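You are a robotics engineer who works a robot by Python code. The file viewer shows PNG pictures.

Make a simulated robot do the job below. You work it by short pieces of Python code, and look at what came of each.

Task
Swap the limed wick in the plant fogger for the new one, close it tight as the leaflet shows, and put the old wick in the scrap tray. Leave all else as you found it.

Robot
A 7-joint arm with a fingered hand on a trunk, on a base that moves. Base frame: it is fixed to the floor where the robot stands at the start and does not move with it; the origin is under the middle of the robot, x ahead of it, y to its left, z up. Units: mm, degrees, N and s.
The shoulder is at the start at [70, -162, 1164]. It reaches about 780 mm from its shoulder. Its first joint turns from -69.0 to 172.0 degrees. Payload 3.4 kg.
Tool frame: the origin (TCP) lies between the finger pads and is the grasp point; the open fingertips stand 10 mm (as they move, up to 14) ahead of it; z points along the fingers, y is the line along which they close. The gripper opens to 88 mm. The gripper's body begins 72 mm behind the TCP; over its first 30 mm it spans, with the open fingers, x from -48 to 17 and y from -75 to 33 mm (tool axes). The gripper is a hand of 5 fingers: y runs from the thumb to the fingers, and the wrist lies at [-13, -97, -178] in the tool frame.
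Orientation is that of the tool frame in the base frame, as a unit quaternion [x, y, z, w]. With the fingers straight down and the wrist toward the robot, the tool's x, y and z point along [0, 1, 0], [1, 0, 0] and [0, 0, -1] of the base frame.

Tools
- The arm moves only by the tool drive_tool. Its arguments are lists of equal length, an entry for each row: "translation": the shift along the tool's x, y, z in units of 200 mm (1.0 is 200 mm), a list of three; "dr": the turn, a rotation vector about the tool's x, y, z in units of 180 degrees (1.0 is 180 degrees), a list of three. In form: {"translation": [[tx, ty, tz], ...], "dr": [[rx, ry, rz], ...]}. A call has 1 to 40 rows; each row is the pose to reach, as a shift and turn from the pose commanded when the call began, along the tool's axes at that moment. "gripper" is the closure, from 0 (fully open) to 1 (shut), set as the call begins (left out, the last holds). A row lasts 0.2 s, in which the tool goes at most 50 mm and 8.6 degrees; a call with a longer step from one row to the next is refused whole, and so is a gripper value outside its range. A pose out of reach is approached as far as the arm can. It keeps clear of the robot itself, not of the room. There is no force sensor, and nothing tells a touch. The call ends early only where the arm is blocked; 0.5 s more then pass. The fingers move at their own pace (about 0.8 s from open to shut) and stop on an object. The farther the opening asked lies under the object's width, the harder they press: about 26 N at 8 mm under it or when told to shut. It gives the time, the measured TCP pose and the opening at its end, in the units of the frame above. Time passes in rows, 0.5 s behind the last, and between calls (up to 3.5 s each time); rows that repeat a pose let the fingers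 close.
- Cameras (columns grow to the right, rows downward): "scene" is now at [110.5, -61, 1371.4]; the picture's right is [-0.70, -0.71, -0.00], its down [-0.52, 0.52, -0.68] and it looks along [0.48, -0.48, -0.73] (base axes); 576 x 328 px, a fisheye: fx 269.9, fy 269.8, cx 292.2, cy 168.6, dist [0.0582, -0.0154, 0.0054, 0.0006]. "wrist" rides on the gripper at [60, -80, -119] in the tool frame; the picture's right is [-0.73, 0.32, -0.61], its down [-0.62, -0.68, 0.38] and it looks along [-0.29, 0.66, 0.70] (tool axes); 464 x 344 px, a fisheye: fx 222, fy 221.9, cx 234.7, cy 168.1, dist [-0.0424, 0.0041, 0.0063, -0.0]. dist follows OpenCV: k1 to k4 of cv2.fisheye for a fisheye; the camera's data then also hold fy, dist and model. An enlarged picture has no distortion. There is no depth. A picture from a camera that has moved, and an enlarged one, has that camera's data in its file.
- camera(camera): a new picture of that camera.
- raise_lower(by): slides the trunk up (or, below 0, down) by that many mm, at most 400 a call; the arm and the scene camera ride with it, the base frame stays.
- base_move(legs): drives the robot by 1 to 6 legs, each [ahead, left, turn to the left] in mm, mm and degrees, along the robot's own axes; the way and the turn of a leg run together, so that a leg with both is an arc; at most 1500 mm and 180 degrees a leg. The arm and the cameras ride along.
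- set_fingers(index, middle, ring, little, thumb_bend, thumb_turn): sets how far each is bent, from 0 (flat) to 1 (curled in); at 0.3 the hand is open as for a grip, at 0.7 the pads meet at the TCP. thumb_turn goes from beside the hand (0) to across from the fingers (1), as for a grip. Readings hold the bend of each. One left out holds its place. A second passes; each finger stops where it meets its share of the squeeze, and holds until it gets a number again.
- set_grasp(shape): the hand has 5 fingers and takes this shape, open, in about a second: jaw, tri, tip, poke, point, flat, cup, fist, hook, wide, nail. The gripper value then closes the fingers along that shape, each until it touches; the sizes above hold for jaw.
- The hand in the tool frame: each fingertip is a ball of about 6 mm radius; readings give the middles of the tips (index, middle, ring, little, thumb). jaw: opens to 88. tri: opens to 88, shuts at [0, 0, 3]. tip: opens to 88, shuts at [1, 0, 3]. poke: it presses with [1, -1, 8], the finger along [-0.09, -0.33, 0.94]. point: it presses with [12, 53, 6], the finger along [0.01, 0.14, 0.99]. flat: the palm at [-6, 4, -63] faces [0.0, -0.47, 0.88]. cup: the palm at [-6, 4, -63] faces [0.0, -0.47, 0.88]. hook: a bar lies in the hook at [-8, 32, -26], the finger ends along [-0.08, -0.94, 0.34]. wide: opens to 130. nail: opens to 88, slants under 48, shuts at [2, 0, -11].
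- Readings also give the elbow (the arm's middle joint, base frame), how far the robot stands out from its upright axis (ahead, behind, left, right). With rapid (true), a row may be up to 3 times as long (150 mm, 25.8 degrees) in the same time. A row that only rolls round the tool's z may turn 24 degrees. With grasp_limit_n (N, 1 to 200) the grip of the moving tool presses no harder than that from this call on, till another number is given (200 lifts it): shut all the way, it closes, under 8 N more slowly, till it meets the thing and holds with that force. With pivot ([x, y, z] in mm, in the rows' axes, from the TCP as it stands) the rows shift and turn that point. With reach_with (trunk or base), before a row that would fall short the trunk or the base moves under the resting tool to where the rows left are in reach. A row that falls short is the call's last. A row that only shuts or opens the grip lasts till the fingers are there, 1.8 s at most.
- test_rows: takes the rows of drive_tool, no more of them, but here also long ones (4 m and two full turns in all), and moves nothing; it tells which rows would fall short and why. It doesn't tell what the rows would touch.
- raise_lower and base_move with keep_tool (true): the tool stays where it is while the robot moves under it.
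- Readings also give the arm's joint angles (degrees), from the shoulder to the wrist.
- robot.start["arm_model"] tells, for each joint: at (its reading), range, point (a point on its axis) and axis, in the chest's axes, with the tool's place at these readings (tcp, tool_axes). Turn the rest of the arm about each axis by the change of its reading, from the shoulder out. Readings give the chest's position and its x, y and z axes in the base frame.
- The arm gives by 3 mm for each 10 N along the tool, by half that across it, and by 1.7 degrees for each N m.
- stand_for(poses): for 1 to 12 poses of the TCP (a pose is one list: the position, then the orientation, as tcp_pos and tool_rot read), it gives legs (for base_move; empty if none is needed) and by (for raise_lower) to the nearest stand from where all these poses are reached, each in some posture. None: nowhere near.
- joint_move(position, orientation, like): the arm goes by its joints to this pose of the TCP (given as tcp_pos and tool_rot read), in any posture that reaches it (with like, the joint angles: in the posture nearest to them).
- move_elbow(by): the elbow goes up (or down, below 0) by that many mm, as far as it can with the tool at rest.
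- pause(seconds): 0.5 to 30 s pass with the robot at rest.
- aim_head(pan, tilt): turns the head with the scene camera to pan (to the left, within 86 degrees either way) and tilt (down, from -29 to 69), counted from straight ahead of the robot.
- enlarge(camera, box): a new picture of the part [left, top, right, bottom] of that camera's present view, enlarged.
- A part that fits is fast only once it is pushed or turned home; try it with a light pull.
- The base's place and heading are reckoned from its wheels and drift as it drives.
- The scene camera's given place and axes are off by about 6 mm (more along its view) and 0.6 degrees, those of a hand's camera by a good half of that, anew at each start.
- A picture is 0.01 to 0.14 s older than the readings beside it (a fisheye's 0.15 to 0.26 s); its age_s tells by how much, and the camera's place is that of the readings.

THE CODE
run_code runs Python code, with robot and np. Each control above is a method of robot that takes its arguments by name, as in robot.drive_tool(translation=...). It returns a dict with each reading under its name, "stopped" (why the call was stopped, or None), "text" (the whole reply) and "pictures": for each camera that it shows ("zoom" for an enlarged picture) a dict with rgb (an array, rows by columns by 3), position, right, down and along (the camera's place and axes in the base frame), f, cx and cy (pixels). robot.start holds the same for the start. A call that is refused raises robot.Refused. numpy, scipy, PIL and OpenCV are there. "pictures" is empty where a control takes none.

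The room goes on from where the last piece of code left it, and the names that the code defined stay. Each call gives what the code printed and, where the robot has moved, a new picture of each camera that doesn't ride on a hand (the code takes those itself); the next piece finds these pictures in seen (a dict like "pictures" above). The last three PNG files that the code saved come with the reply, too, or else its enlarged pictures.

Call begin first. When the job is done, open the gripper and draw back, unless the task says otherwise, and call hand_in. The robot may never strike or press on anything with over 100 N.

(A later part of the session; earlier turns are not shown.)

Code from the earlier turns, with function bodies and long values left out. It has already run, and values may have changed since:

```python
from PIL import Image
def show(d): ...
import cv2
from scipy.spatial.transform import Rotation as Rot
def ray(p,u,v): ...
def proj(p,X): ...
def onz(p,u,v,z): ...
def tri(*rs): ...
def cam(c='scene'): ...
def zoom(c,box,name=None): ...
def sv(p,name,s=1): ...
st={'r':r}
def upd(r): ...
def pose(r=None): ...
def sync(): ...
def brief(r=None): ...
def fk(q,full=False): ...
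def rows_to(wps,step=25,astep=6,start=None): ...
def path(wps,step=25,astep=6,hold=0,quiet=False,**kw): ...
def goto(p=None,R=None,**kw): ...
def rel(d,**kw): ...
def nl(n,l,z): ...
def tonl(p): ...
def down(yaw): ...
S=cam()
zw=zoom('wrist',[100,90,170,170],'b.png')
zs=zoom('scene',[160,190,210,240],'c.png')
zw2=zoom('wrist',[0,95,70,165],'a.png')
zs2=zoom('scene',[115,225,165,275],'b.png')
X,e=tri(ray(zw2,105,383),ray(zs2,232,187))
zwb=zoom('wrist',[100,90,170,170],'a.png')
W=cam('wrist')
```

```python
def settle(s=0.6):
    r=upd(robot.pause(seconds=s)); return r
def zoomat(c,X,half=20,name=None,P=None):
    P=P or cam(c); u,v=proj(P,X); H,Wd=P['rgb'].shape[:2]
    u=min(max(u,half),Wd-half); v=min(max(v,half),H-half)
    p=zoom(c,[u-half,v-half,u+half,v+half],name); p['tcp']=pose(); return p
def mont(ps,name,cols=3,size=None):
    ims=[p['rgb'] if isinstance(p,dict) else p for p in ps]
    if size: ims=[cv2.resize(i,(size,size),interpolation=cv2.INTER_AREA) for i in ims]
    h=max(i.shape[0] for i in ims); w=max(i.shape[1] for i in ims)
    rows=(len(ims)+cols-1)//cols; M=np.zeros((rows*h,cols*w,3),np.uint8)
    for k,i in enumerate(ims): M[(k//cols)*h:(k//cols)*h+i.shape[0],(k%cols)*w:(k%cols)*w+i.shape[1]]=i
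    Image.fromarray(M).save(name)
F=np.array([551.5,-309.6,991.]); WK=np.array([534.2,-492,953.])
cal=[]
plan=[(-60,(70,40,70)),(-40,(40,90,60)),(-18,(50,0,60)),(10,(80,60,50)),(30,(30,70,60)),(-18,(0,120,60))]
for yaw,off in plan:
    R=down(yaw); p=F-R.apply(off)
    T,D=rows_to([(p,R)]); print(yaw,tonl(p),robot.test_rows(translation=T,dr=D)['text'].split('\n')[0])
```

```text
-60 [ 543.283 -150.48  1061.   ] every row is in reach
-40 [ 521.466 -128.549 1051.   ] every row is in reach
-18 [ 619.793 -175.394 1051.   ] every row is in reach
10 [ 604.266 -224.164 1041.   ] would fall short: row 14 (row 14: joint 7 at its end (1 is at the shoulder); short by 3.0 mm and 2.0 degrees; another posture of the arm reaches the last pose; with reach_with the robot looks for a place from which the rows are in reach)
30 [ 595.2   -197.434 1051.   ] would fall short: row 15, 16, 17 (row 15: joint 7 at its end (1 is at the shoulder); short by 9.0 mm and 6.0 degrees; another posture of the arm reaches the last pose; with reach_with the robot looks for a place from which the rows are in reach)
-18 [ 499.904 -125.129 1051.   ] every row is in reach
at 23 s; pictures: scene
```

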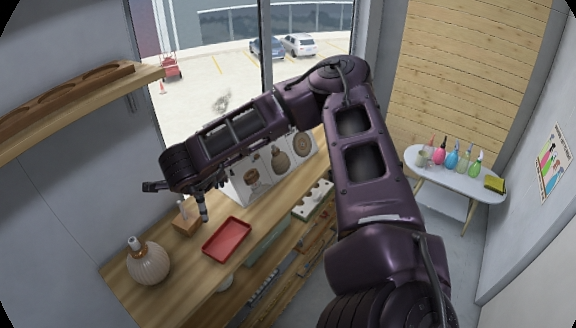

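```python
plan=[(-80,(90,10,70)),(-60,(70,40,70)),(-40,(40,90,60)),(-18,(50,0,60)),(-5,(80,60,50)),(-18,(0,120,60))]
calF=[];calW=[]
for yaw,off in plan:
    R=down(yaw); p=F-R.apply(off)
    goto(p,R); settle(0.8); P=cam('wrist')
    calF.append(zoomat('wrist',F,30,P=P)); calW.append(zoomat('wrist',WK,30,P=P))
    print(tonl(np.array(st['r']['elbow'])))
mont(calF,'a.png'); mont(calW,'b.png')
```

```text
t 24.8 tcp [ 461.6 -317.7 1063.7] x [0.984 0.177 0.005] y [ 0.177 -0.984 -0.006] z [ 0.003  0.006 -1.   ] w 87.5 q [115.0, 19.3, -137.4, 97.4, -97.9, 75.2, -43.9] stopped None
[ 347.277 -247.353 1395.   ]
t 26.8 tcp [ 470.2 -310.2 1060.6] x [0.865 0.502 0.001] y [ 0.502 -0.865 -0.002] z [-0.001  0.002 -1.   ] w 87.5 q [116.3, 22.6, -138.4, 102.9, -108.7, 66.7, -54.8] stopped None
[ 342.262 -265.362 1397.8  ]
t 28.9 tcp [ 456.9 -284.4 1051.6] x [ 0.641  0.768 -0.005] y [ 0.768 -0.641 -0.004] z [-0.006 -0.001 -1.   ] w 87.5 q [112.1, 30.3, -131.9, 112.3, -122.9, 65.4, -65.2] stopped None
[ 332.794 -302.143 1375.3  ]
t 31.3 tcp [ 535.7 -358.  1050.9] x [0.311 0.95  0.002] y [ 0.95  -0.311  0.001] z [ 0.002  0.001 -1.   ] w 87.5 q [102.8, 37.0, -123.0, 86.0, -114.0, 43.5, -114.5] stopped None
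[ 323.71  -328.713 1326.2  ]
t 33.1 tcp [ 483.6 -384.6 1039.4] x [0.088 0.996 0.   ] y [ 0.996 -0.088  0.006] z [ 0.006 -0.    -1.   ] w 87.5 q [102.5, 50.1, -122.0, 94.7, -111.6, 36.8, -134.0] stopped None
[ 282.134 -385.83  1319.8  ]
t 35.3 tcp [ 436.3 -272.6 1054. ] x [0.31  0.951 0.004] y [ 0.951 -0.31   0.005] z [ 0.006  0.002 -1.   ] w 87.5 q [101.2, 45.1, -115.9, 120.0, -132.1, 64.6, -90.8] stopped None
[ 301.935 -362.844 1319.9  ]
at 36 s; pictures: scene, a.png, b.png
```

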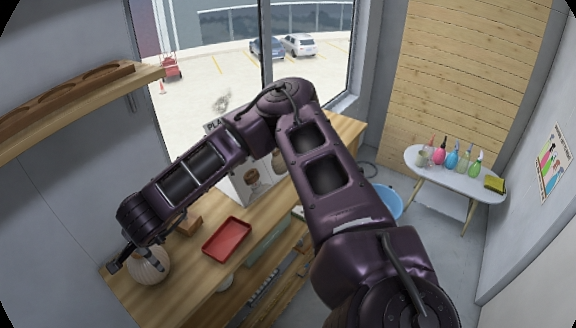

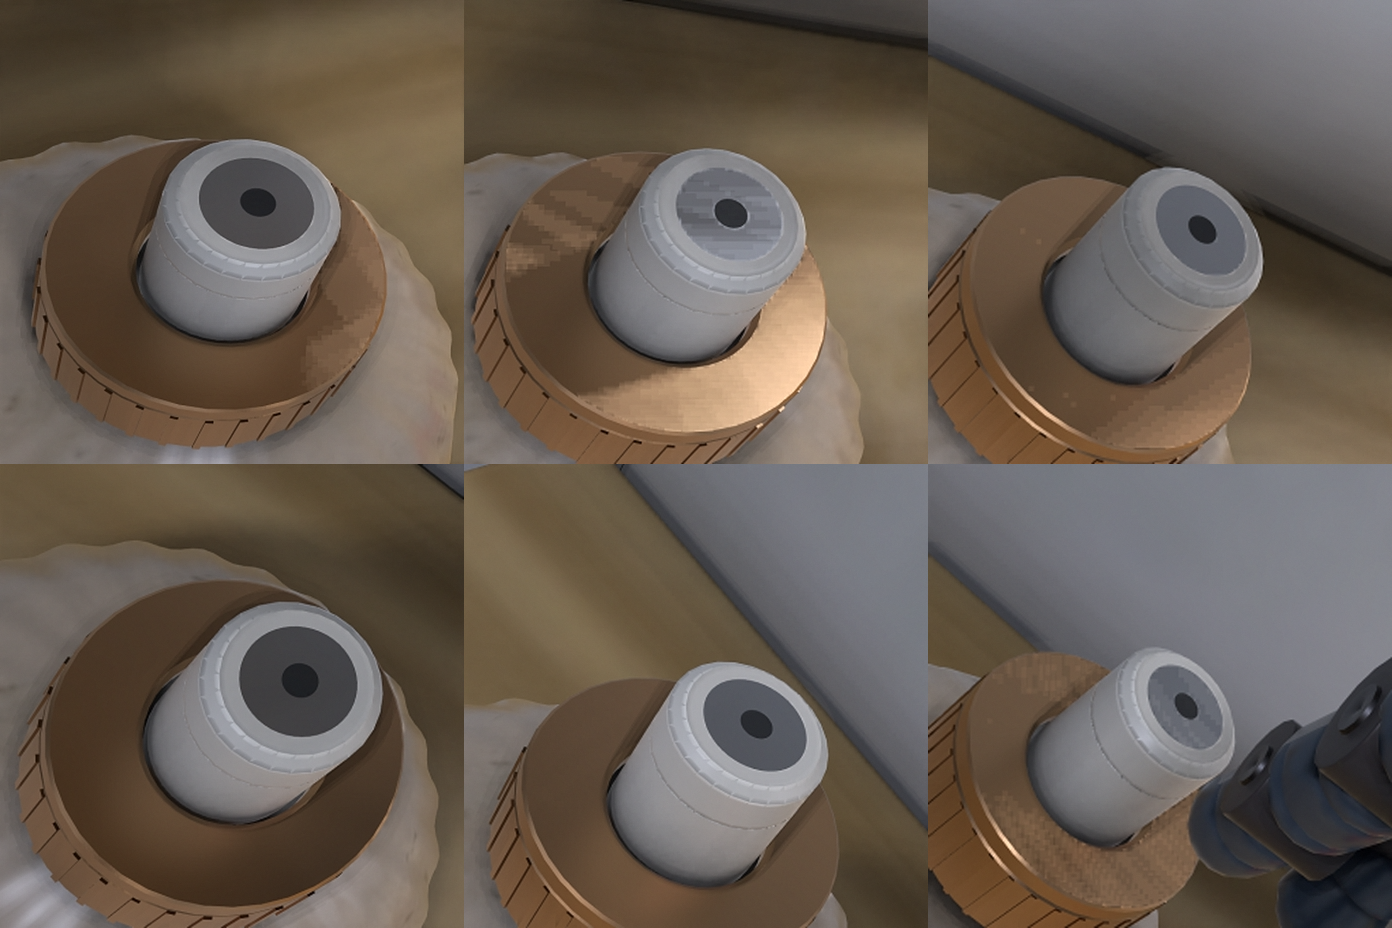

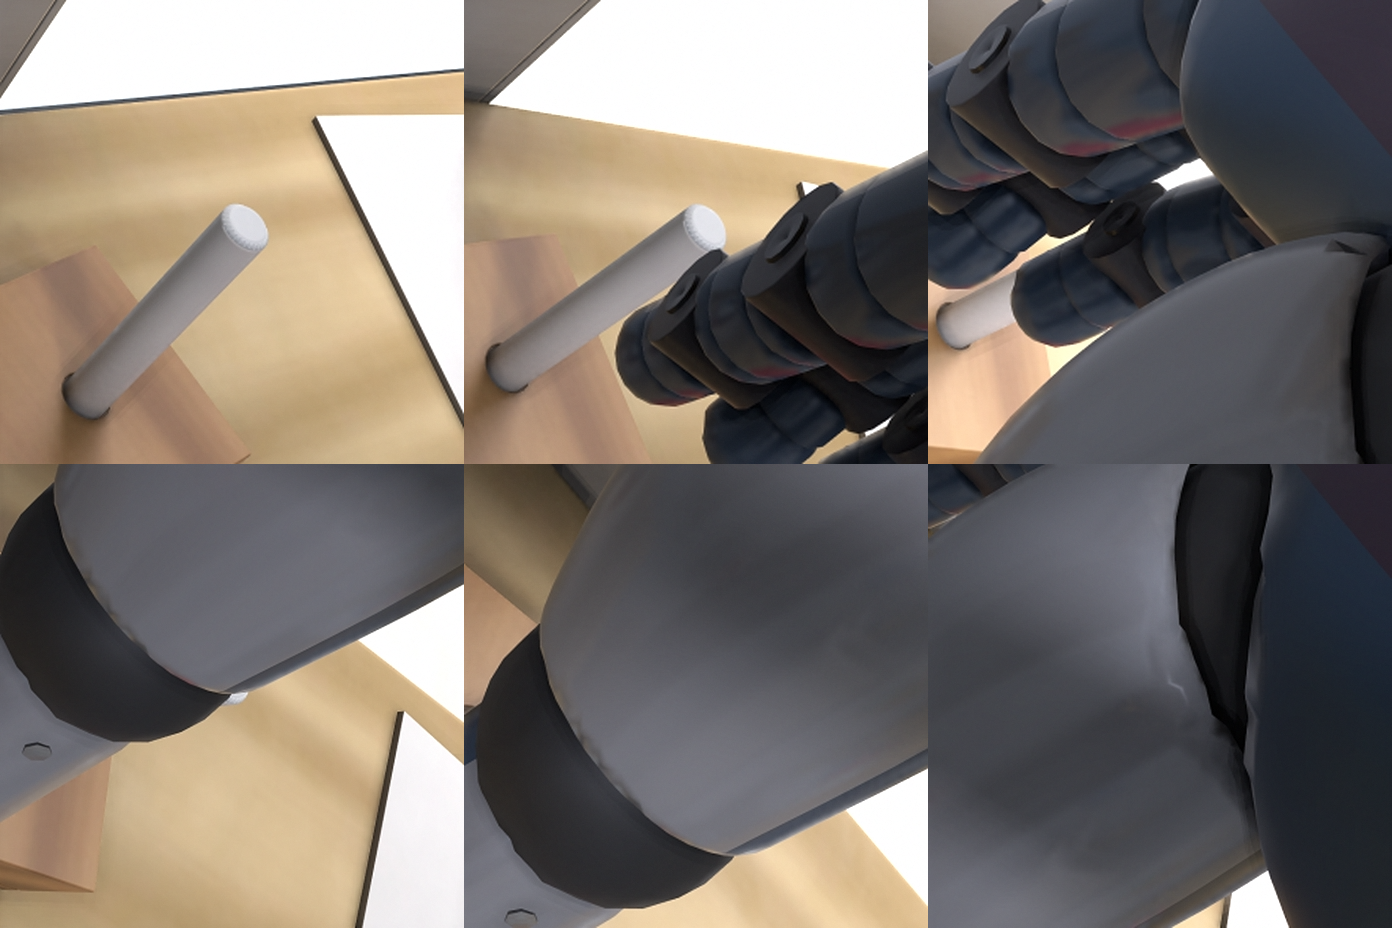

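```python
def tilt(yaw,rx=0,ry=0): return down(yaw)*Rot.from_rotvec(np.radians([rx,ry,0]))
for R,off in [(tilt(-18,25,0),(40,60,80)),(tilt(-40,0,25),(30,30,80)),(tilt(-40,10,-25),(80,30,70)),(tilt(-30,40,0),(40,70,60))]:
    p=F-R.apply(off)
    tips=[p+R.apply(t) for t in st['r']['fingertips']]
    T,D=rows_to([(p,R)]); print(tonl(p),'wrist',tonl(p+R.apply([-13,-97,-178])),'cam',tonl(p+R.apply([60,-80,-119])),'mintip',min(t[2] for t in tips),robot.test_rows(translation=T,dr=D)['text'].split('\n')[0])
```

```text
[ 599.246 -165.348 1088.862] wrist [ 586.532 -178.32  1291.178] cam [ 577.166 -105.3   1230.522] mintip 1065.271560302629 every row is in reach
[ 569.138 -170.601 1050.826] wrist [ 446.51  -214.666 1206.655] cam [ 496.569 -136.683 1184.034] mintip 1041.3054380271487 every row is in reach
[ 590.396 -158.704 1092.093] wrist [ 555.18   -72.403 1272.576] cam [ 574.317  -36.21  1186.42 ] mintip 1080.0220940104614 every row is in reach
[ 596.781 -161.339 1081.958] wrist [ 633.265 -182.475 1280.664] cam [ 624.254 -105.872 1224.54 ] mintip 1047.854004939699 every row is in reach
at 36 s; pictures: scene
```

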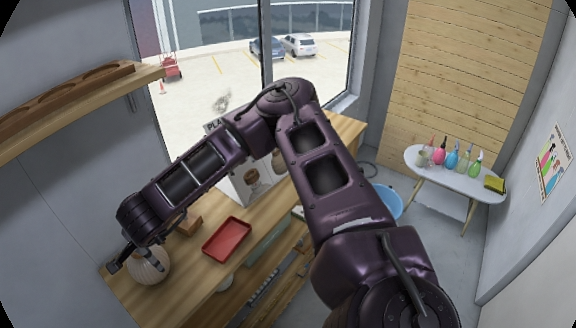

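```python
pl=[(tilt(-40,0,25),(30,30,80)),(tilt(-40,-15,-20),(80,30,70)),(tilt(-18,-25,0),(40,40,80)),(tilt(-30,-45,0),(40,30,80))]
for R,off in pl:
    p=F-R.apply(off)
    tips=[p+R.apply(t) for t in st['r']['fingertips']]
    T,D=rows_to([(p,R)]); t=robot.test_rows(translation=T,dr=D)['text'].split('\n')[0]
    print(tonl(p),'wrist',tonl(p+R.apply([-13,-97,-178])),'cam',tonl(p+R.apply([60,-80,-119])),'mintip',min(t[2] for t in tips),'thumb',tonl(tips[4]),t)
```

```text
[ 569.138 -170.601 1050.826] wrist [ 446.51  -214.666 1206.655] cam [ 496.569 -136.683 1184.034] mintip 1041.3054380271487 thumb [ 523.091 -151.898 1050.156] every row is in reach
[ 553.355 -155.426 1073.882] wrist [ 440.598  -62.514 1215.004] cam [ 491.337  -29.775 1141.161] mintip 1060.8371522781258 thumb [ 507.972 -139.909 1060.837] every row is in reach
[ 549.754 -165.239 1046.6  ] wrist [ 386.588 -177.879 1166.929] cam [ 427.091 -104.968 1120.641] mintip 1025.051980212569 thumb [ 504.963 -165.44  1025.052] would fall short: row 5 (row 5: joint 5 at its end (1 is at the shoulder); short by 12.0 mm and 5.0 degrees; another posture of the arm reaches the last pose; with reach_with the robot looks for a place from which the rows are in reach)
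[ 535.455 -148.162 1026.355] wrist [ 342.609 -120.022 1083.631] cam [ 410.485  -59.94  1053.933] mintip 990.7878679656441 thumb [ 501.448 -141.162  990.788] would fall short: row 5, 6, 7, 8 (row 5: joint 3, 5 at its end (1 is at the shoulder); short by 8.0 mm and 6.0 degrees; another posture of the arm reaches the last pose; with reach_with the robot looks for a place from which the rows are in reach)
at 36 s; pictures: scene
```

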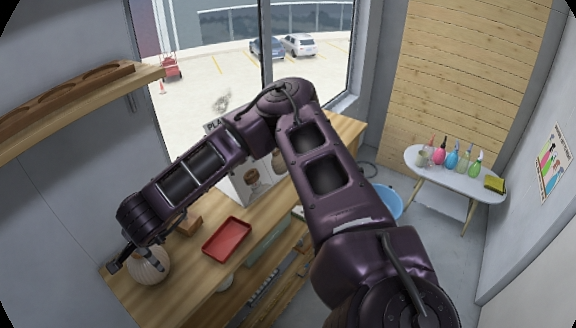

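```python
def ok(wps,**k):
    T,D=rows_to(wps,step=50,astep=8)
    if len(T)>40: T,D=rows_to(wps,step=100,astep=20)
    return robot.test_rows(translation=T,dr=D)['text'].split('\n')[0]
for R,off in [pl[0],pl[1],(tilt(-30,20,0),(40,80,45)),(tilt(-50,-20,0),(50,10,80))]:
    p=F-R.apply(off); t=ok([(p,R)]); w=tonl(p+R.apply([-13,-97,-178])); print(t,w)
    if not t.startswith('every') or w[2]>1265: continue
    goto(p,R); settle(0.8)
    calF.append(zoomat('wrist',F,30))
mont(calF[6:],'a.png')
def dot(p):
    g=p['rgb'].astype(float).mean(2); g=cv2.GaussianBlur(g,(0,0),1.2)
    u,v=proj(p,F); 
    resp=cv2.GaussianBlur(g,(0,0),25)-cv2.GaussianBlur(g,(0,0),7)
    m=np.zeros_like(g,bool); m[max(0,int(v)-60):int(v)+60,max(0,int(u)-60):int(u)+60]=True
    g2=np.where(m,cv2.GaussianBlur(g,(0,0),6),999); y,x=np.unravel_index(g2.argmin(),g.shape)
    lo=g[y,x]; yy,xx=np.mgrid[:g.shape[0],:g.shape[1]]; rr=np.hypot(xx-x,yy-y)
    hi=np.median(g[(rr>22)&(rr<28)]); b=((g<(lo+hi)/2)&(rr<24)).astype(np.uint8)
    n,lab,s,c=cv2.connectedComponentsWithStats(b); k=lab[y,x]
    return c[k],s[k,4]
for p in calF: print(dot(p))
```

```text
every row is in reach [ 446.51  -214.666 1206.655]
t 38.0 tcp [ 490.9 -337.9 1050.4] x [0.581 0.694 0.425] y [ 0.767 -0.642  0.   ] z [ 0.272  0.326 -0.905] w 87.5 q [93.3, 53.5, -109.9, 106.6, -135.1, 47.6, -74.5] stopped None
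every row is in reach [ 440.598  -62.514 1215.004]
t 40.8 tcp [ 479.4 -318.6 1074.7] x [ 0.64   0.691 -0.336] y [ 0.768 -0.588  0.253] z [-0.022 -0.42  -0.907] w 87.5 q [113.6, 18.8, -136.5, 106.1, -125.2, 81.0, -69.5] stopped None
every row is in reach [ 520.724 -158.293 1261.089]
t 43.5 tcp [ 479.4 -315.5 1060.2] x [0.497 0.868 0.001] y [ 0.815 -0.466 -0.343] z [-0.297  0.171 -0.939] w 87.5 q [107.1, 34.3, -121.8, 88.0, -90.6, 61.1, -114.6] stopped None
every row is in reach [ 426.521  -78.351 1196.845]
t 46.5 tcp [ 489.4 -315.  1063.8] x [0.767 0.642 0.005] y [ 0.602 -0.721  0.343] z [ 0.224 -0.26  -0.939] w 87.5 q [110.6, 22.9, -135.9, 110.1, -135.9, 81.1, -46.5] stopped None
(array([257.606, 202.047]), np.int32(784))
(array([266.359, 212.825]), np.int32(721))
(array([273.84 , 229.269]), np.int32(576))
(array([299.567, 216.093]), np.int32(986))
(array([291.994, 259.922]), np.int32(677))
(array([257.691, 241.549]), np.int32(443))
(array([281.689, 192.017]), np.int32(743))
(array([268.286, 223.374]), np.int32(591))
(array([283.873, 233.328]), np.int32(869))
(array([315.752, 159.622]), np.int32(1116))
at 47 s; pictures: scene, a.png
```

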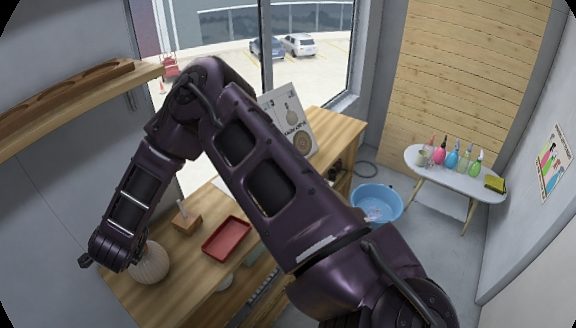

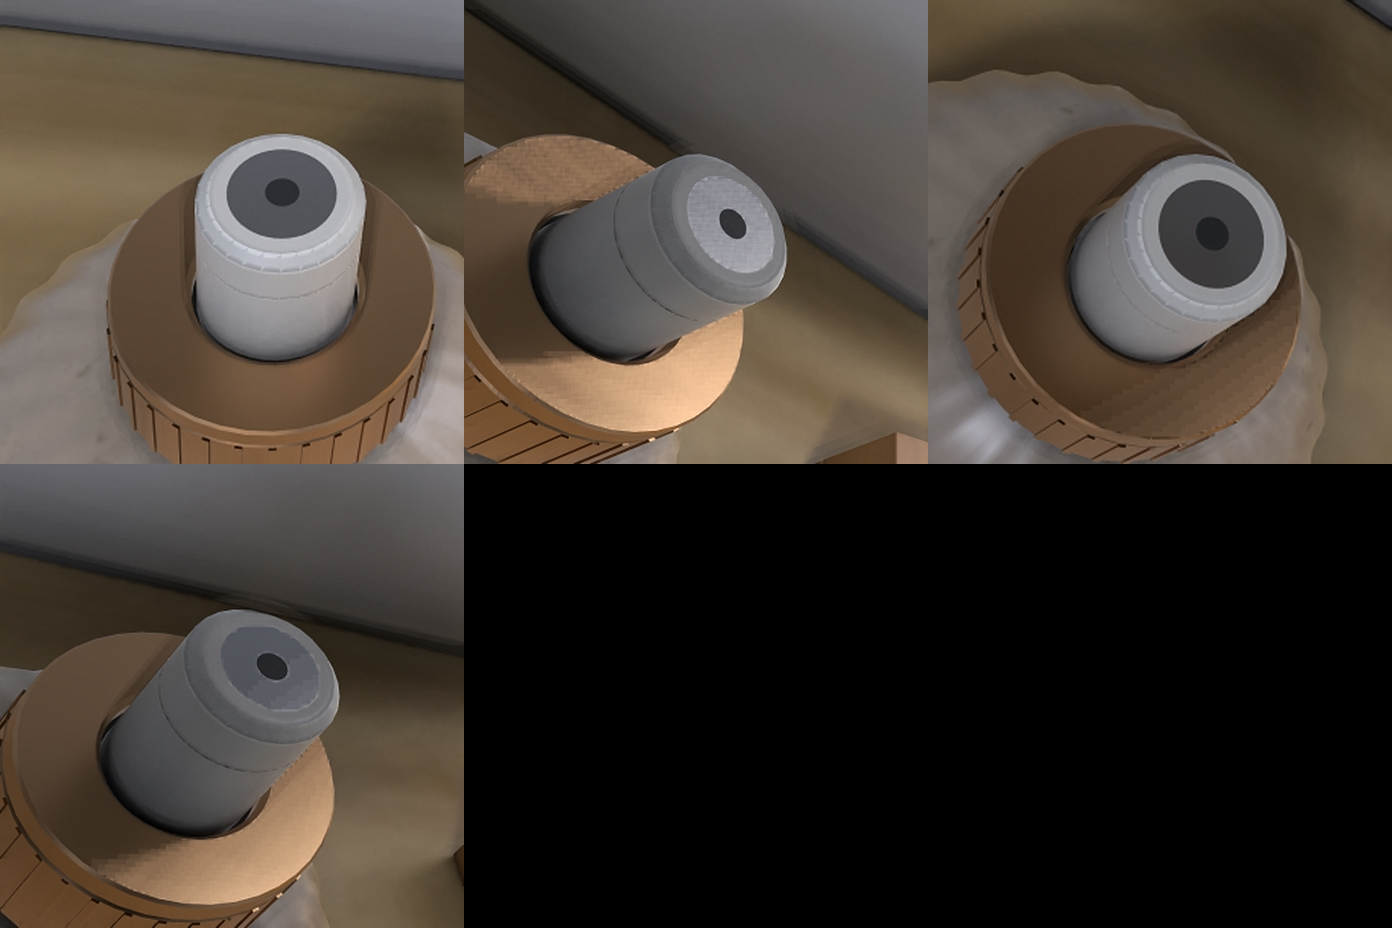

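```python
from scipy.optimize import least_squares
obs=[(p,dot(p)[0]) for p in calF[:9]]+[(calF[9],np.array([271.7,202.3]))]
def corr(p,c):
    B=np.column_stack([p['right'],p['down'],p['along']]); U,_,Vt=np.linalg.svd(B); B=U@Vt
    q=dict(p); q['position']=p['position']+B@c[:3]; B2=B@Rot.from_rotvec(np.radians(c[3:6])).as_matrix()
    q['right'],q['down'],q['along']=B2.T; return q
obsW=[(zwb,(235,116)),(calW[0],(245,227)),(calW[1],(704-464,227))]
def res(x,pr=True):
    o=[]
    for ob,X in ((obs,x[6:9]),(obsW,x[9:12])):
      for p,uv in ob:
        a,d=ray(corr(p,x[:6]),*uv); v=X-a; e=v-d*(v@d); o+=list(e/0.5)
    if pr: o+=list(x[:3]/2.5)+list(x[3:6]/0.3)
    return np.array(o)
s=least_squares(res,np.r_[np.zeros(6),F,WK]); print(s.x); print(res(s.x,False).reshape(-1,3)*0.5)
print(np.sqrt(np.diag(np.linalg.inv(s.jac.T@s.jac))))
print(tri(*[ray(p,*uv) for p,uv in obs]))
```

```text
[  -0.159   -0.424    2.601    0.004    0.141   -0.036  555.77  -316.017
  989.845  536.045 -497.77   953.393]
[[-0.112 -0.286  0.1  ]
 [ 0.256 -0.401  0.316]
 [-0.167  0.532 -0.489]
 [ 0.171  0.413 -0.017]
 [-0.128 -0.385 -0.113]
 [ 0.368 -0.099  0.423]
 [-0.61   0.349 -0.449]
 [-0.642 -0.509  0.04 ]
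 [ 0.497  0.207  0.114]
 [ 0.367  0.18   0.076]
 [ 0.032 -0.013  0.027]
 [ 0.049  0.018 -0.015]
 [-0.081 -0.005 -0.012]]
[1.064 1.05  0.842 0.225 0.232 0.18  0.514 0.499 0.822 0.83  1.196 1.348]
(array([ 556.017, -315.253,  988.772]), [1.2, 0.6, 1.2, 1.1, 0.6, 0.7, 0.7, 0.8, 0.8, 0.5])
at 47 s; pictures: none, as the robot has not moved
```

```python
CW=s.x[:6].copy(); F=s.x[6:9].copy(); WK=s.x[9:12].copy()
def circ(c,r,n=72,R=None):
    a=np.linspace(0,2*np.pi,n); P=np.column_stack([r*np.cos(a),r*np.sin(a),0*a])
    if R is not None: P=R.apply(P)
    return P+np.array(c)
def over(p,curves,c=None,cols=[(0,255,0),(255,0,0),(0,200,255),(255,255,0),(255,0,255)]):
    q=corr(p,CW if c is None else c); im=p['rgb'].copy()
    for k,cv in enumerate(curves):
        for X in cv:
            u,v=proj(q,X)
            if abs(u)<5000 and abs(v)<5000: cv2.circle(im,(int(round(u)),int(round(v))),1,cols[k%len(cols)],-1)
    return im
def fitcirc(items,x0,fix=None):
    # items: (pic, [(u,v)...]) ; x=(cx,cy,z,r), horizontal circle
    def f(x):
        x=np.array(x)
        if fix:
            for k,v in fix.items(): x[k]=v
        o=[]
        for p,pts in items:
            for uv in pts:
                X=onz(p,*uv,x[2]); o.append(np.hypot(*(X[:2]-x[:2]))-x[3])
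        return o
    s=least_squares(f,x0); x=s.x.copy()
    if fix:
        for k,v in fix.items(): x[k]=v
    return x,np.round(s.fun,2)
c=lambda p:corr(p,CW)
it=[(c(calF[0]),[(45,262),(215,410),(386,270),(170,140),(100,376),(340,367)]),(c(calF[6]),[(112,290),(270,432),(434,290),(170,400),(380,395)]),(c(calF[8]),[(985-928,258),(1160-928,126),(1302-928,290),(1140-928,440)]),(c(calF[9]),[(17,750-464),(140,632-464),(333,790-464),(200,904-464)])]
print(fitcirc(it,[*F[:2],960,24]))
mont([over(calF[k],[circ([*F[:2],958],24.5),circ([*F[:2],988],11.5),circ([*F[:2],938],25.5),circ([*F[:2],958],12.5)]) for k in (0,2,5,6,7,9)],'a.png')
```

```text
(array([ 555.933, -316.359,  962.093,   25.263]), array([ 0.21,  0.52,  0.03,  0.17,  1.38, -0.6 , -0.43, -0.72,  0.2 ,
       -1.14, -0.4 ,  0.58, -0.31,  0.35,  0.77, -0.44, -0.55,  0.22,
        0.16]))
at 47 s; pictures: a.png
```

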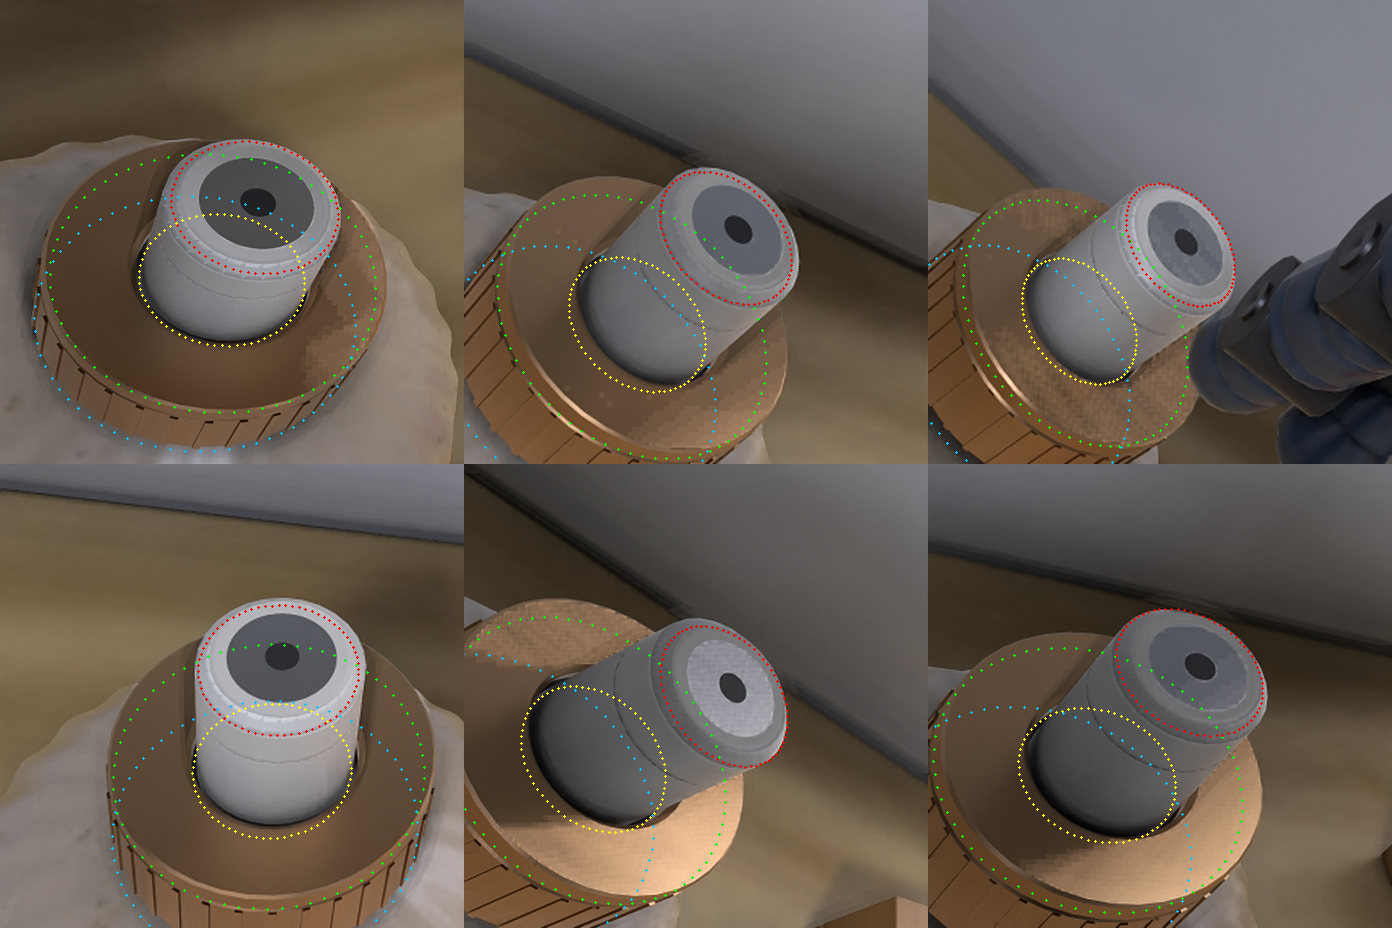

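```python
goto(nl(500,-150,1010),tilt(-35,-10,0)); settle(0.8)
pz=zoomat('wrist',[*F[:2],910],75)
im=over(pz,[circ([*F[:2],962],25.3),circ([*F[:2],941],26.2),circ([*F[:2],890],62),circ([*F[:2],833],30)])
sv(im,'a.png',2)
pb=zoomat('wrist',[*WK[:2],880],40,'b.png')
sv(cam('wrist'),'c.png',2)
```

```text
t 48.5 tcp [ 427.7 -296.2 1011.4] x [0.577 0.817 0.003] y [ 0.803 -0.569  0.176] z [ 0.146 -0.1   -0.984] w 87.5 q [109.2, 31.5, -141.4, 122.7, -147.5, 70.4, -48.7] stopped None
at 49 s; pictures: scene, a.png, b.png, c.png
```

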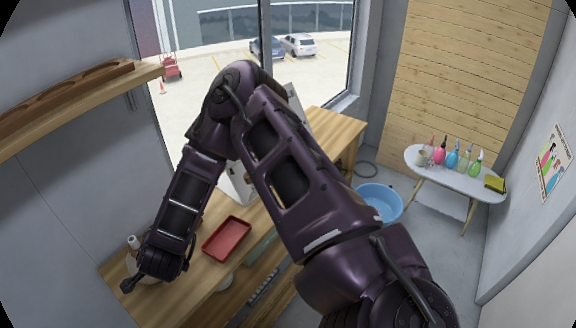

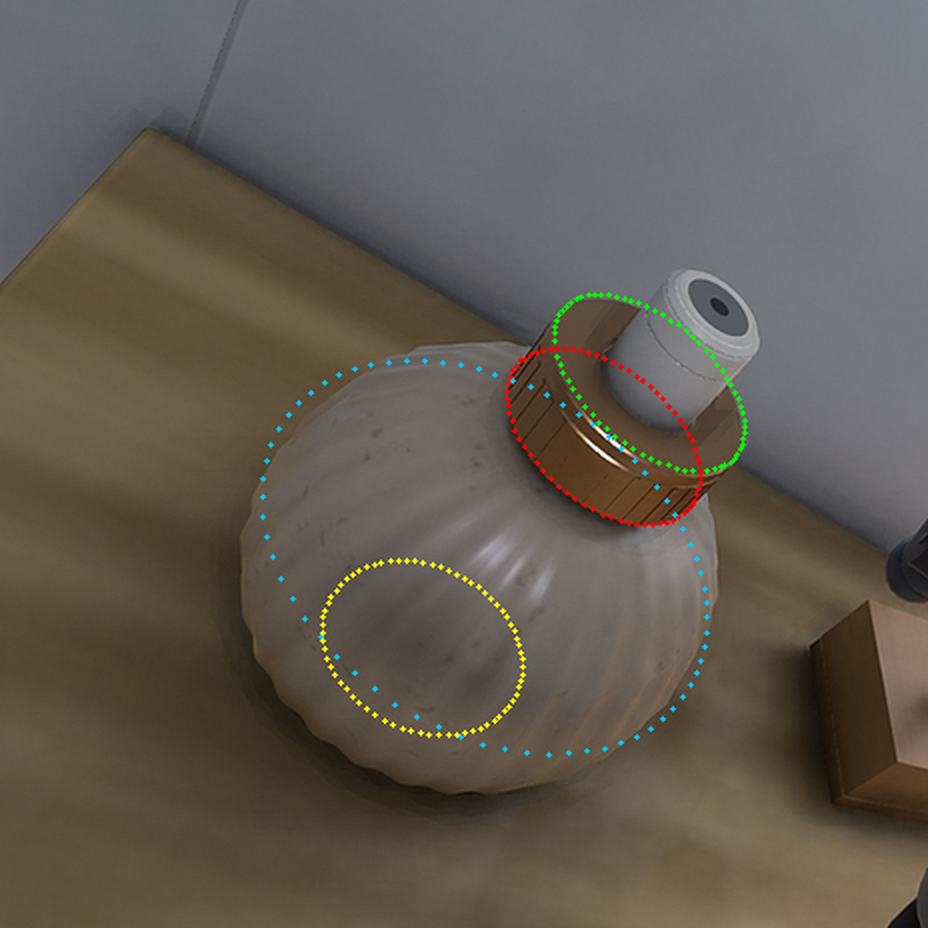

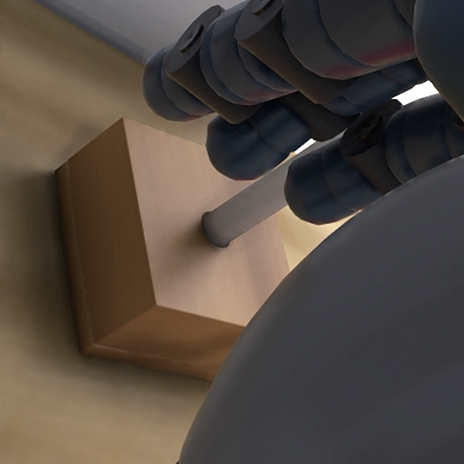

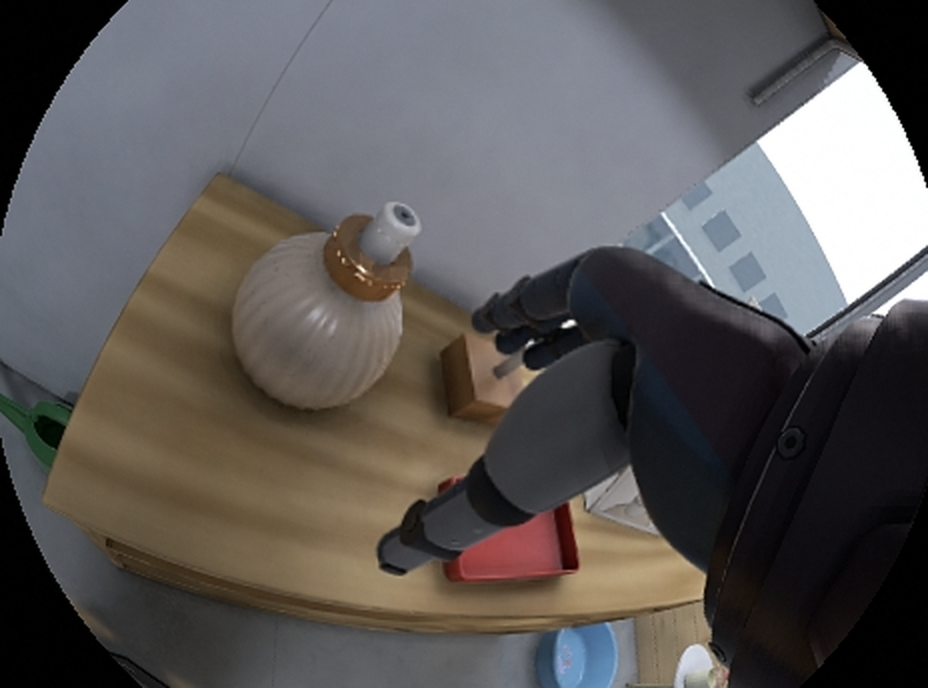

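```python
for n,a,b in [('blk bottom',(83,354),(94,437)),('blk top',(156,305),(110,388)),('left top',(123,118),(2,186)),('hole',(216,229),(178,265))]:
    X,e=tri(ray(c(pb),*a),ray(c(zwb),*b)); print(n,X,e)
C=np.array([555.85,-316.15,953.])
def over_axis(X,yaw,off=(-2,0,0)):
    R=down(yaw); return (np.array(X)-R.apply(off),R)
for a,b in [(-60,30),(-60,-170)]:
    wps=[over_axis(C+[0,0,70],a),over_axis(C,a)]+[over_axis(C,y) for y in np.linspace(a,b,int(abs(a-b)/10)+1)[1:]]
    T,D=rows_to(wps,step=400,astep=40); print(len(T),robot.test_rows(translation=T,dr=D)['text'])
print(st['r']['text'])
```

```text
blk bottom [ 505.669 -459.439  840.673] [0.2, 0.2]
blk top [ 506.162 -458.866  876.722] [0.3, 0.3]
left top [ 574.778 -468.42   876.542] [0.3, 0.3]
hole [ 535.728 -497.68   877.356] [0.6, 0.6]
11 would fall short: row 10, 11 (row 10: joint 7 at its end (1 is at the shoulder); short by 0.0 mm and 5.0 degrees; another posture of the arm reaches the last pose; with reach_with the robot looks for a place from which the rows are in reach)
fingertips at the last pose, as now bent (base frame): [[594.0, -286.0, 951.0], [602.0, -298.0, 950.0], [609.0, -310.0, 953.0], [613.0, -322.0, 969.0], [510.0, -340.0, 952.0]]
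13 would fall short: row 7, 8, 9, 10, 11, 12, 13 (row 7: joint 3, 6 at its end (1 is at the shoulder); short by 2.0 mm and 5.0 degrees; no clear posture reaches the last pose from here; it does with the base 200.0 mm ahead and 0.0 to the left; with reach_with the robot looks for a place from which the rows are in reach)
fingertips at the last pose, as now bent (base frame): [[508.0, -332.0, 951.0], [504.0, -319.0, 950.0], [502.0, -305.0, 953.0], [502.0, -292.0, 969.0], [604.0, -310.0, 952.0]]
time_s: 49.3
tcp_pos: [428.2, -295.8, 1011.3]
tool_rot: [0.885, 0.457, 0.042, 0.077]
width: 87.5
shape: jaw
bend: [0.3, 0.3, 0.3, 0.3, 0.3, 0.97]
fingertips: [[4.6, 50.2, 1.9], [-9.7, 49.6, 2.9], [-23.6, 50.7, -0.5], [-36.4, 49.0, -16.6], [-0.3, -49.7, 0.6]]
joint angles: [109.1, 31.4, -141.4, 122.6, -147.4, 70.4, -48.6]
elbow: [223.7, -394.9, 1349.2]
trunk travel left (down, up): [-768.0, 172.0]
robot x, y, heading: [0.9, 3.0, -18.4]
stands out: [557.0, 261.0, 261.0, 383.0]
chest position: [1.6, -1.7, 1280.7]
chest axes: [[0.95, -0.3121, -0.0008], [0.3121, 0.95, 0.0015], [0.0003, -0.0017, 1.0]]
head pan, tilt: [-55.0, 40.0]
at 49 s; pictures: scene
```

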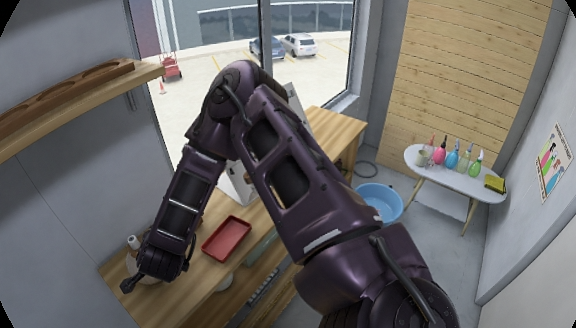

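```python
goto(nl(520,-140,1050),down(-50))
r=upd(robot.set_grasp(shape='tri')); print(r['fingertips'],r['bend'],r['width'])
path([over_axis(C+[0,0,85],-85)])
r=rel([0,0,0],gripper=0.4,hold=3,quiet=True); print(r['fingertips'],r['bend'],r['width'])
r=rel([0,0,0],gripper=0.1,hold=3,quiet=True); print(r['fingertips'],r['bend'],r['width'])
robot.aim_head(pan=-15,tilt=50); settle(0.6)
sv(cam('wrist'),'a.png',2); zoomat('scene',C,50,'b.png');
```

```text
t 50.7 tcp [ 451.2 -292.5 1050.8] x [0.765 0.645 0.003] y [ 0.645 -0.765 -0.001] z [ 0.001  0.003 -1.   ] w 87.5 q [114.4, 28.0, -134.3, 111.7, -117.9, 68.5, -57.1] stopped None
[[6.4, 48.7, 2.4], [-6.7, 49.2, 3.1], [-21.6, -5.6, -41.5], [-30.3, -7.6, -47.6], [-0.3, -49.7, 0.6]] [0.31, 0.3, 0.92, 0.92, 0.3, 0.97] 86.2
t 53.5 tcp [ 556.5 -318.8 1038.1] x [0.996 0.09  0.002] y [ 0.09  -0.996 -0.002] z [ 0.002  0.002 -1.   ] w 86.2 q [99.4, 8.3, -128.0, 59.1, -96.4, 80.1, -61.1] stopped None
[[5.9, 32.7, 2.9], [-6.4, 32.5, 3.3], [-21.2, -6.3, -46.8], [-31.4, -7.5, -51.5], [0.6, -32.9, 2.9]] [0.46, 0.46, 0.95, 0.96, 0.46, 1.0] 53.8
[[7.2, 45.1, 3.5], [-6.7, 45.0, 3.0], [-21.2, -6.3, -46.8], [-31.4, -7.5, -51.5], [0.0, -45.5, 1.9]] [0.33, 0.34, 0.95, 0.96, 0.33, 0.98] 80.8
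at 58 s; pictures: scene, a.png, b.png
```

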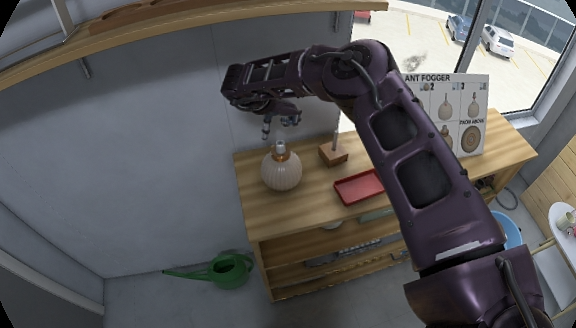

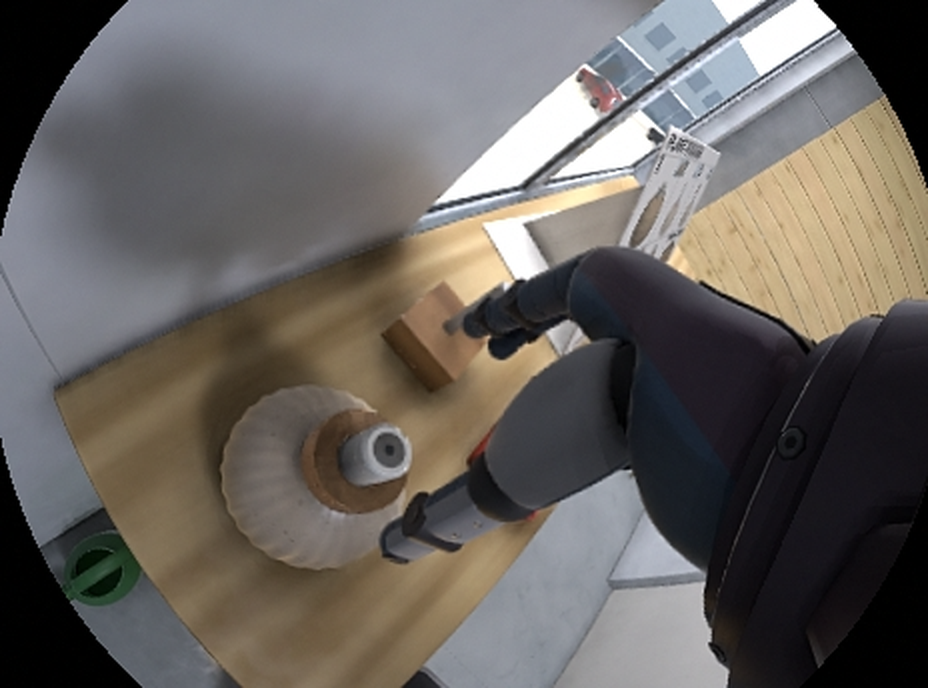

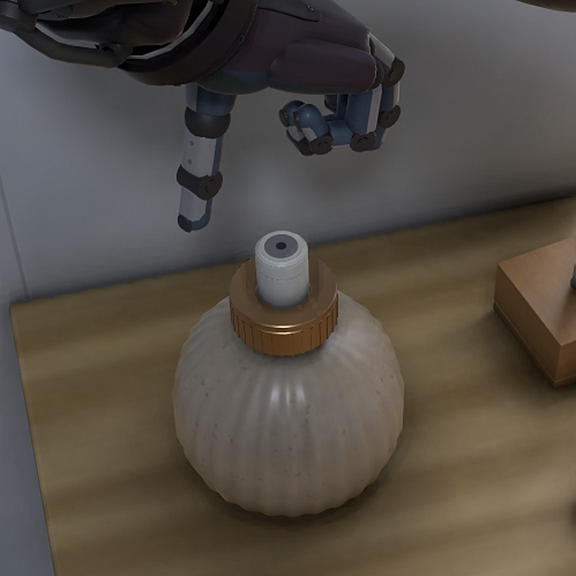

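```python
def ax(X,yaw): return (np.array(X,float),down(yaw))
def fine(p,R,n=2,tol=0.5):
    # correct the commanded pose until the reading matches
    for i in range(n):
        settle(0.5); mp,mR=pose(); e=np.array(p)-mp; er=(R*mR.inv())
        if np.linalg.norm(e)<tol and np.degrees(er.magnitude())<0.3: break
        goto(st['cp']+e,er*st['cR'],quiet=True)
    settle(0.5); brief()
C[2]=956
path([ax(C+[0,0,50],-85)],quiet=True); fine(C+[0,0,50],down(-85),1)
rel([0,0,-50],step=12); settle(0.7); brief()
zoomat('wrist',C,70,'a.png'); sref=zoomat('scene',C-[0,0,30],40,'b.png')
```

```text
t 61.3 tcp [ 555.8 -316.2 1007.9] x [0.997 0.08  0.002] y [ 0.08  -0.997 -0.002] z [ 0.002  0.002 -1.   ] w 80.8 q [95.6, 7.3, -128.8, 57.1, -97.9, 78.2, -59.3] stopped None
t 63.0 tcp [ 555.5 -315.7  955.6] x [0.997 0.08  0.002] y [ 0.08  -0.997 -0.002] z [ 0.002  0.002 -1.   ] w 80.8 q [88.8, 4.9, -129.9, 50.9, -100.0, 74.5, -58.8] stopped None
t 63.7 tcp [ 555.7 -316.   955.8] x [0.997 0.08  0.002] y [ 0.08  -0.997 -0.002] z [ 0.002  0.002 -1.   ] w 80.8 q [88.8, 5.0, -129.9, 50.9, -100.0, 74.4, -58.8] stopped None
at 64 s; pictures: scene, a.png, b.png
```

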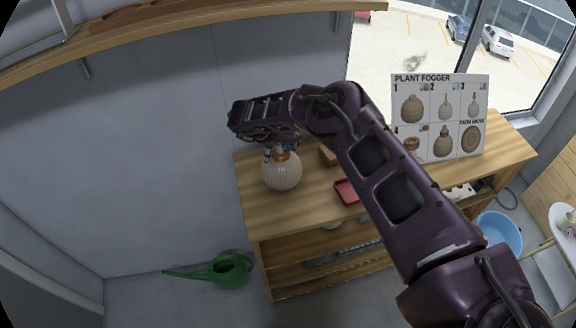

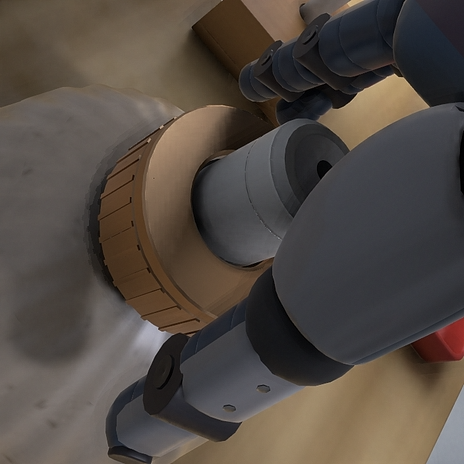

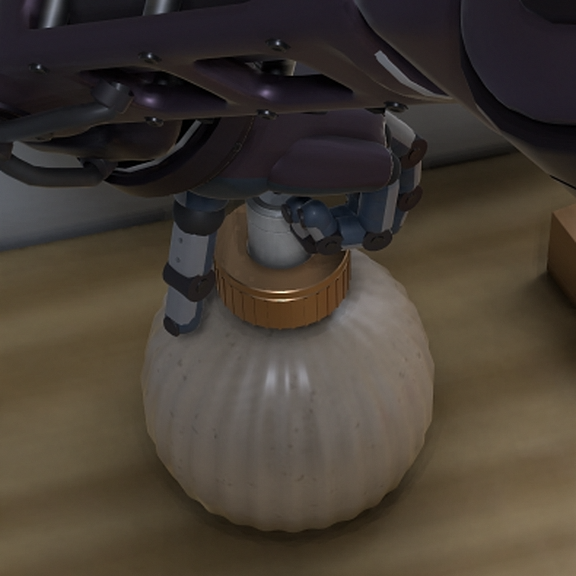

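```python
zoom('scene',[385,65,495,175],'c.png')
r=rel([0,0,0],gripper=1.0,hold=4); print(r['fingertips'],r['bend'])
settle(0.5)
a0=zoomat('scene',C-[0,0,40],30); w0=zoomat('wrist',C,70)
path([ax(C,-65)],astep=4); settle(0.7); brief(); print(st['r']['fingertips'])
a1=zoomat('scene',C-[0,0,40],30); w1=zoomat('wrist',C,70)
mont([a0,a1],'a.png',2); mont([w0,w1],'b.png',2)
```

```text
t 66.4 tcp [ 555.4 -316.2  955.6] x [0.997 0.078 0.002] y [ 0.078 -0.997 -0.002] z [ 0.002  0.002 -1.   ] w 38.0 q [88.8, 5.0, -129.8, 50.8, -99.9, 74.5, -58.9] stopped None
[[8.1, 29.6, 3.1], [-7.3, 28.0, 2.6], [-21.1, -5.4, -52.5], [-30.9, -6.0, -57.4], [0.0, -27.6, 2.1]] [0.49, 0.5, 1.0, 1.0, 0.55, 1.0]
t 68.6 tcp [ 554.6 -315.9  955.2] x [ 0.907  0.422 -0.002] y [ 0.422 -0.907 -0.   ] z [-0.002 -0.    -1.   ] w 39.7 q [89.3, 13.2, -125.8, 65.0, -114.5, 67.0, -66.3] stopped None
t 69.3 tcp [ 554.9 -315.5  955.2] x [ 0.907  0.422 -0.002] y [ 0.422 -0.907 -0.002] z [-0.002  0.002 -1.   ] w 38.2 q [89.4, 13.2, -125.8, 65.1, -114.5, 66.9, -66.3] stopped None
[[6.8, 28.6, 3.3], [-7.7, 27.9, 3.2], [-20.4, -5.1, -54.6], [-31.0, -5.1, -58.1], [-0.1, -28.5, 2.6]]
at 69 s; pictures: scene, c.png, a.png, b.png
```

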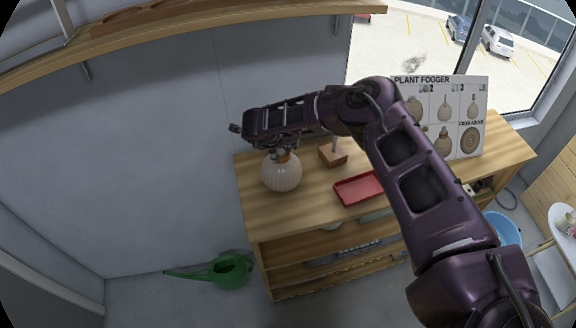

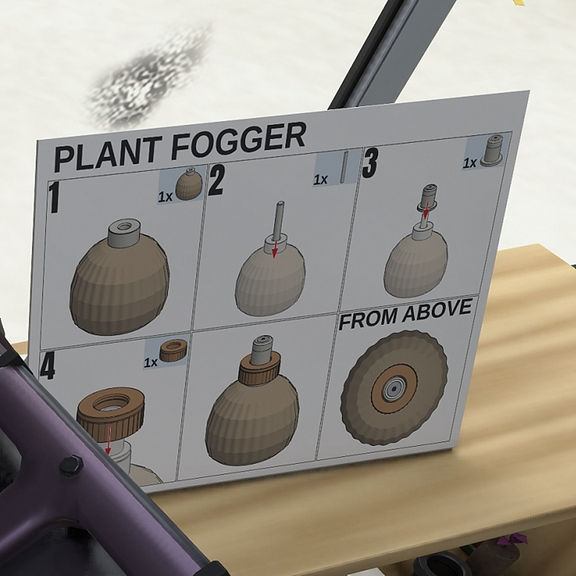

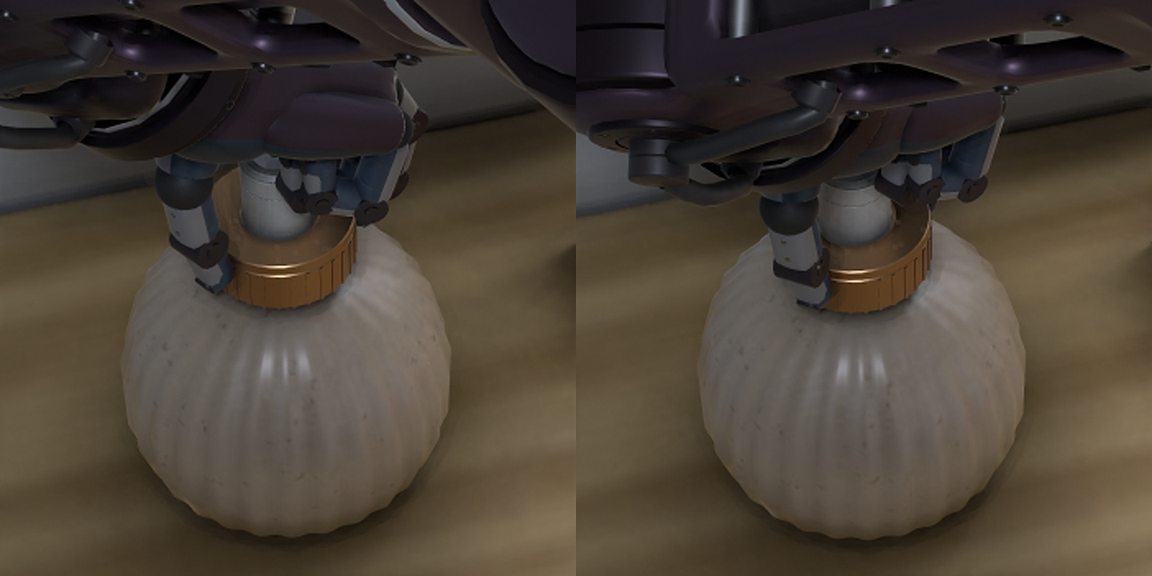

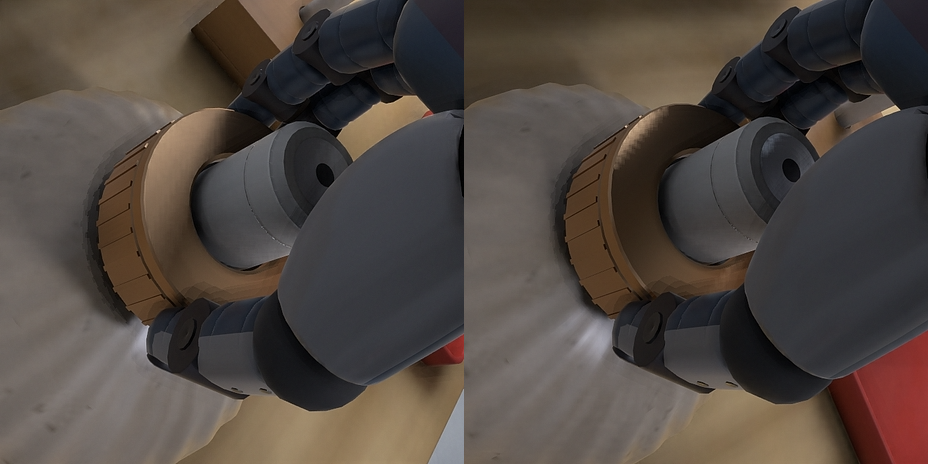

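```python
ws=[zoom('wrist',[150,195,200,245])]; ss=[zoom('scene',[272,145,296,169])]
for y in (-60,-55):
    path([ax(C,y)],astep=3,quiet=True); settle(0.7)
    ws.append(zoom('wrist',[150,195,200,245])); ss.append(zoom('scene',[272,145,296,169]))
mont(ws,'a.png'); mont(ss,'b.png',size=460)
```

```text
at 72 s; pictures: scene, a.png, b.png
```

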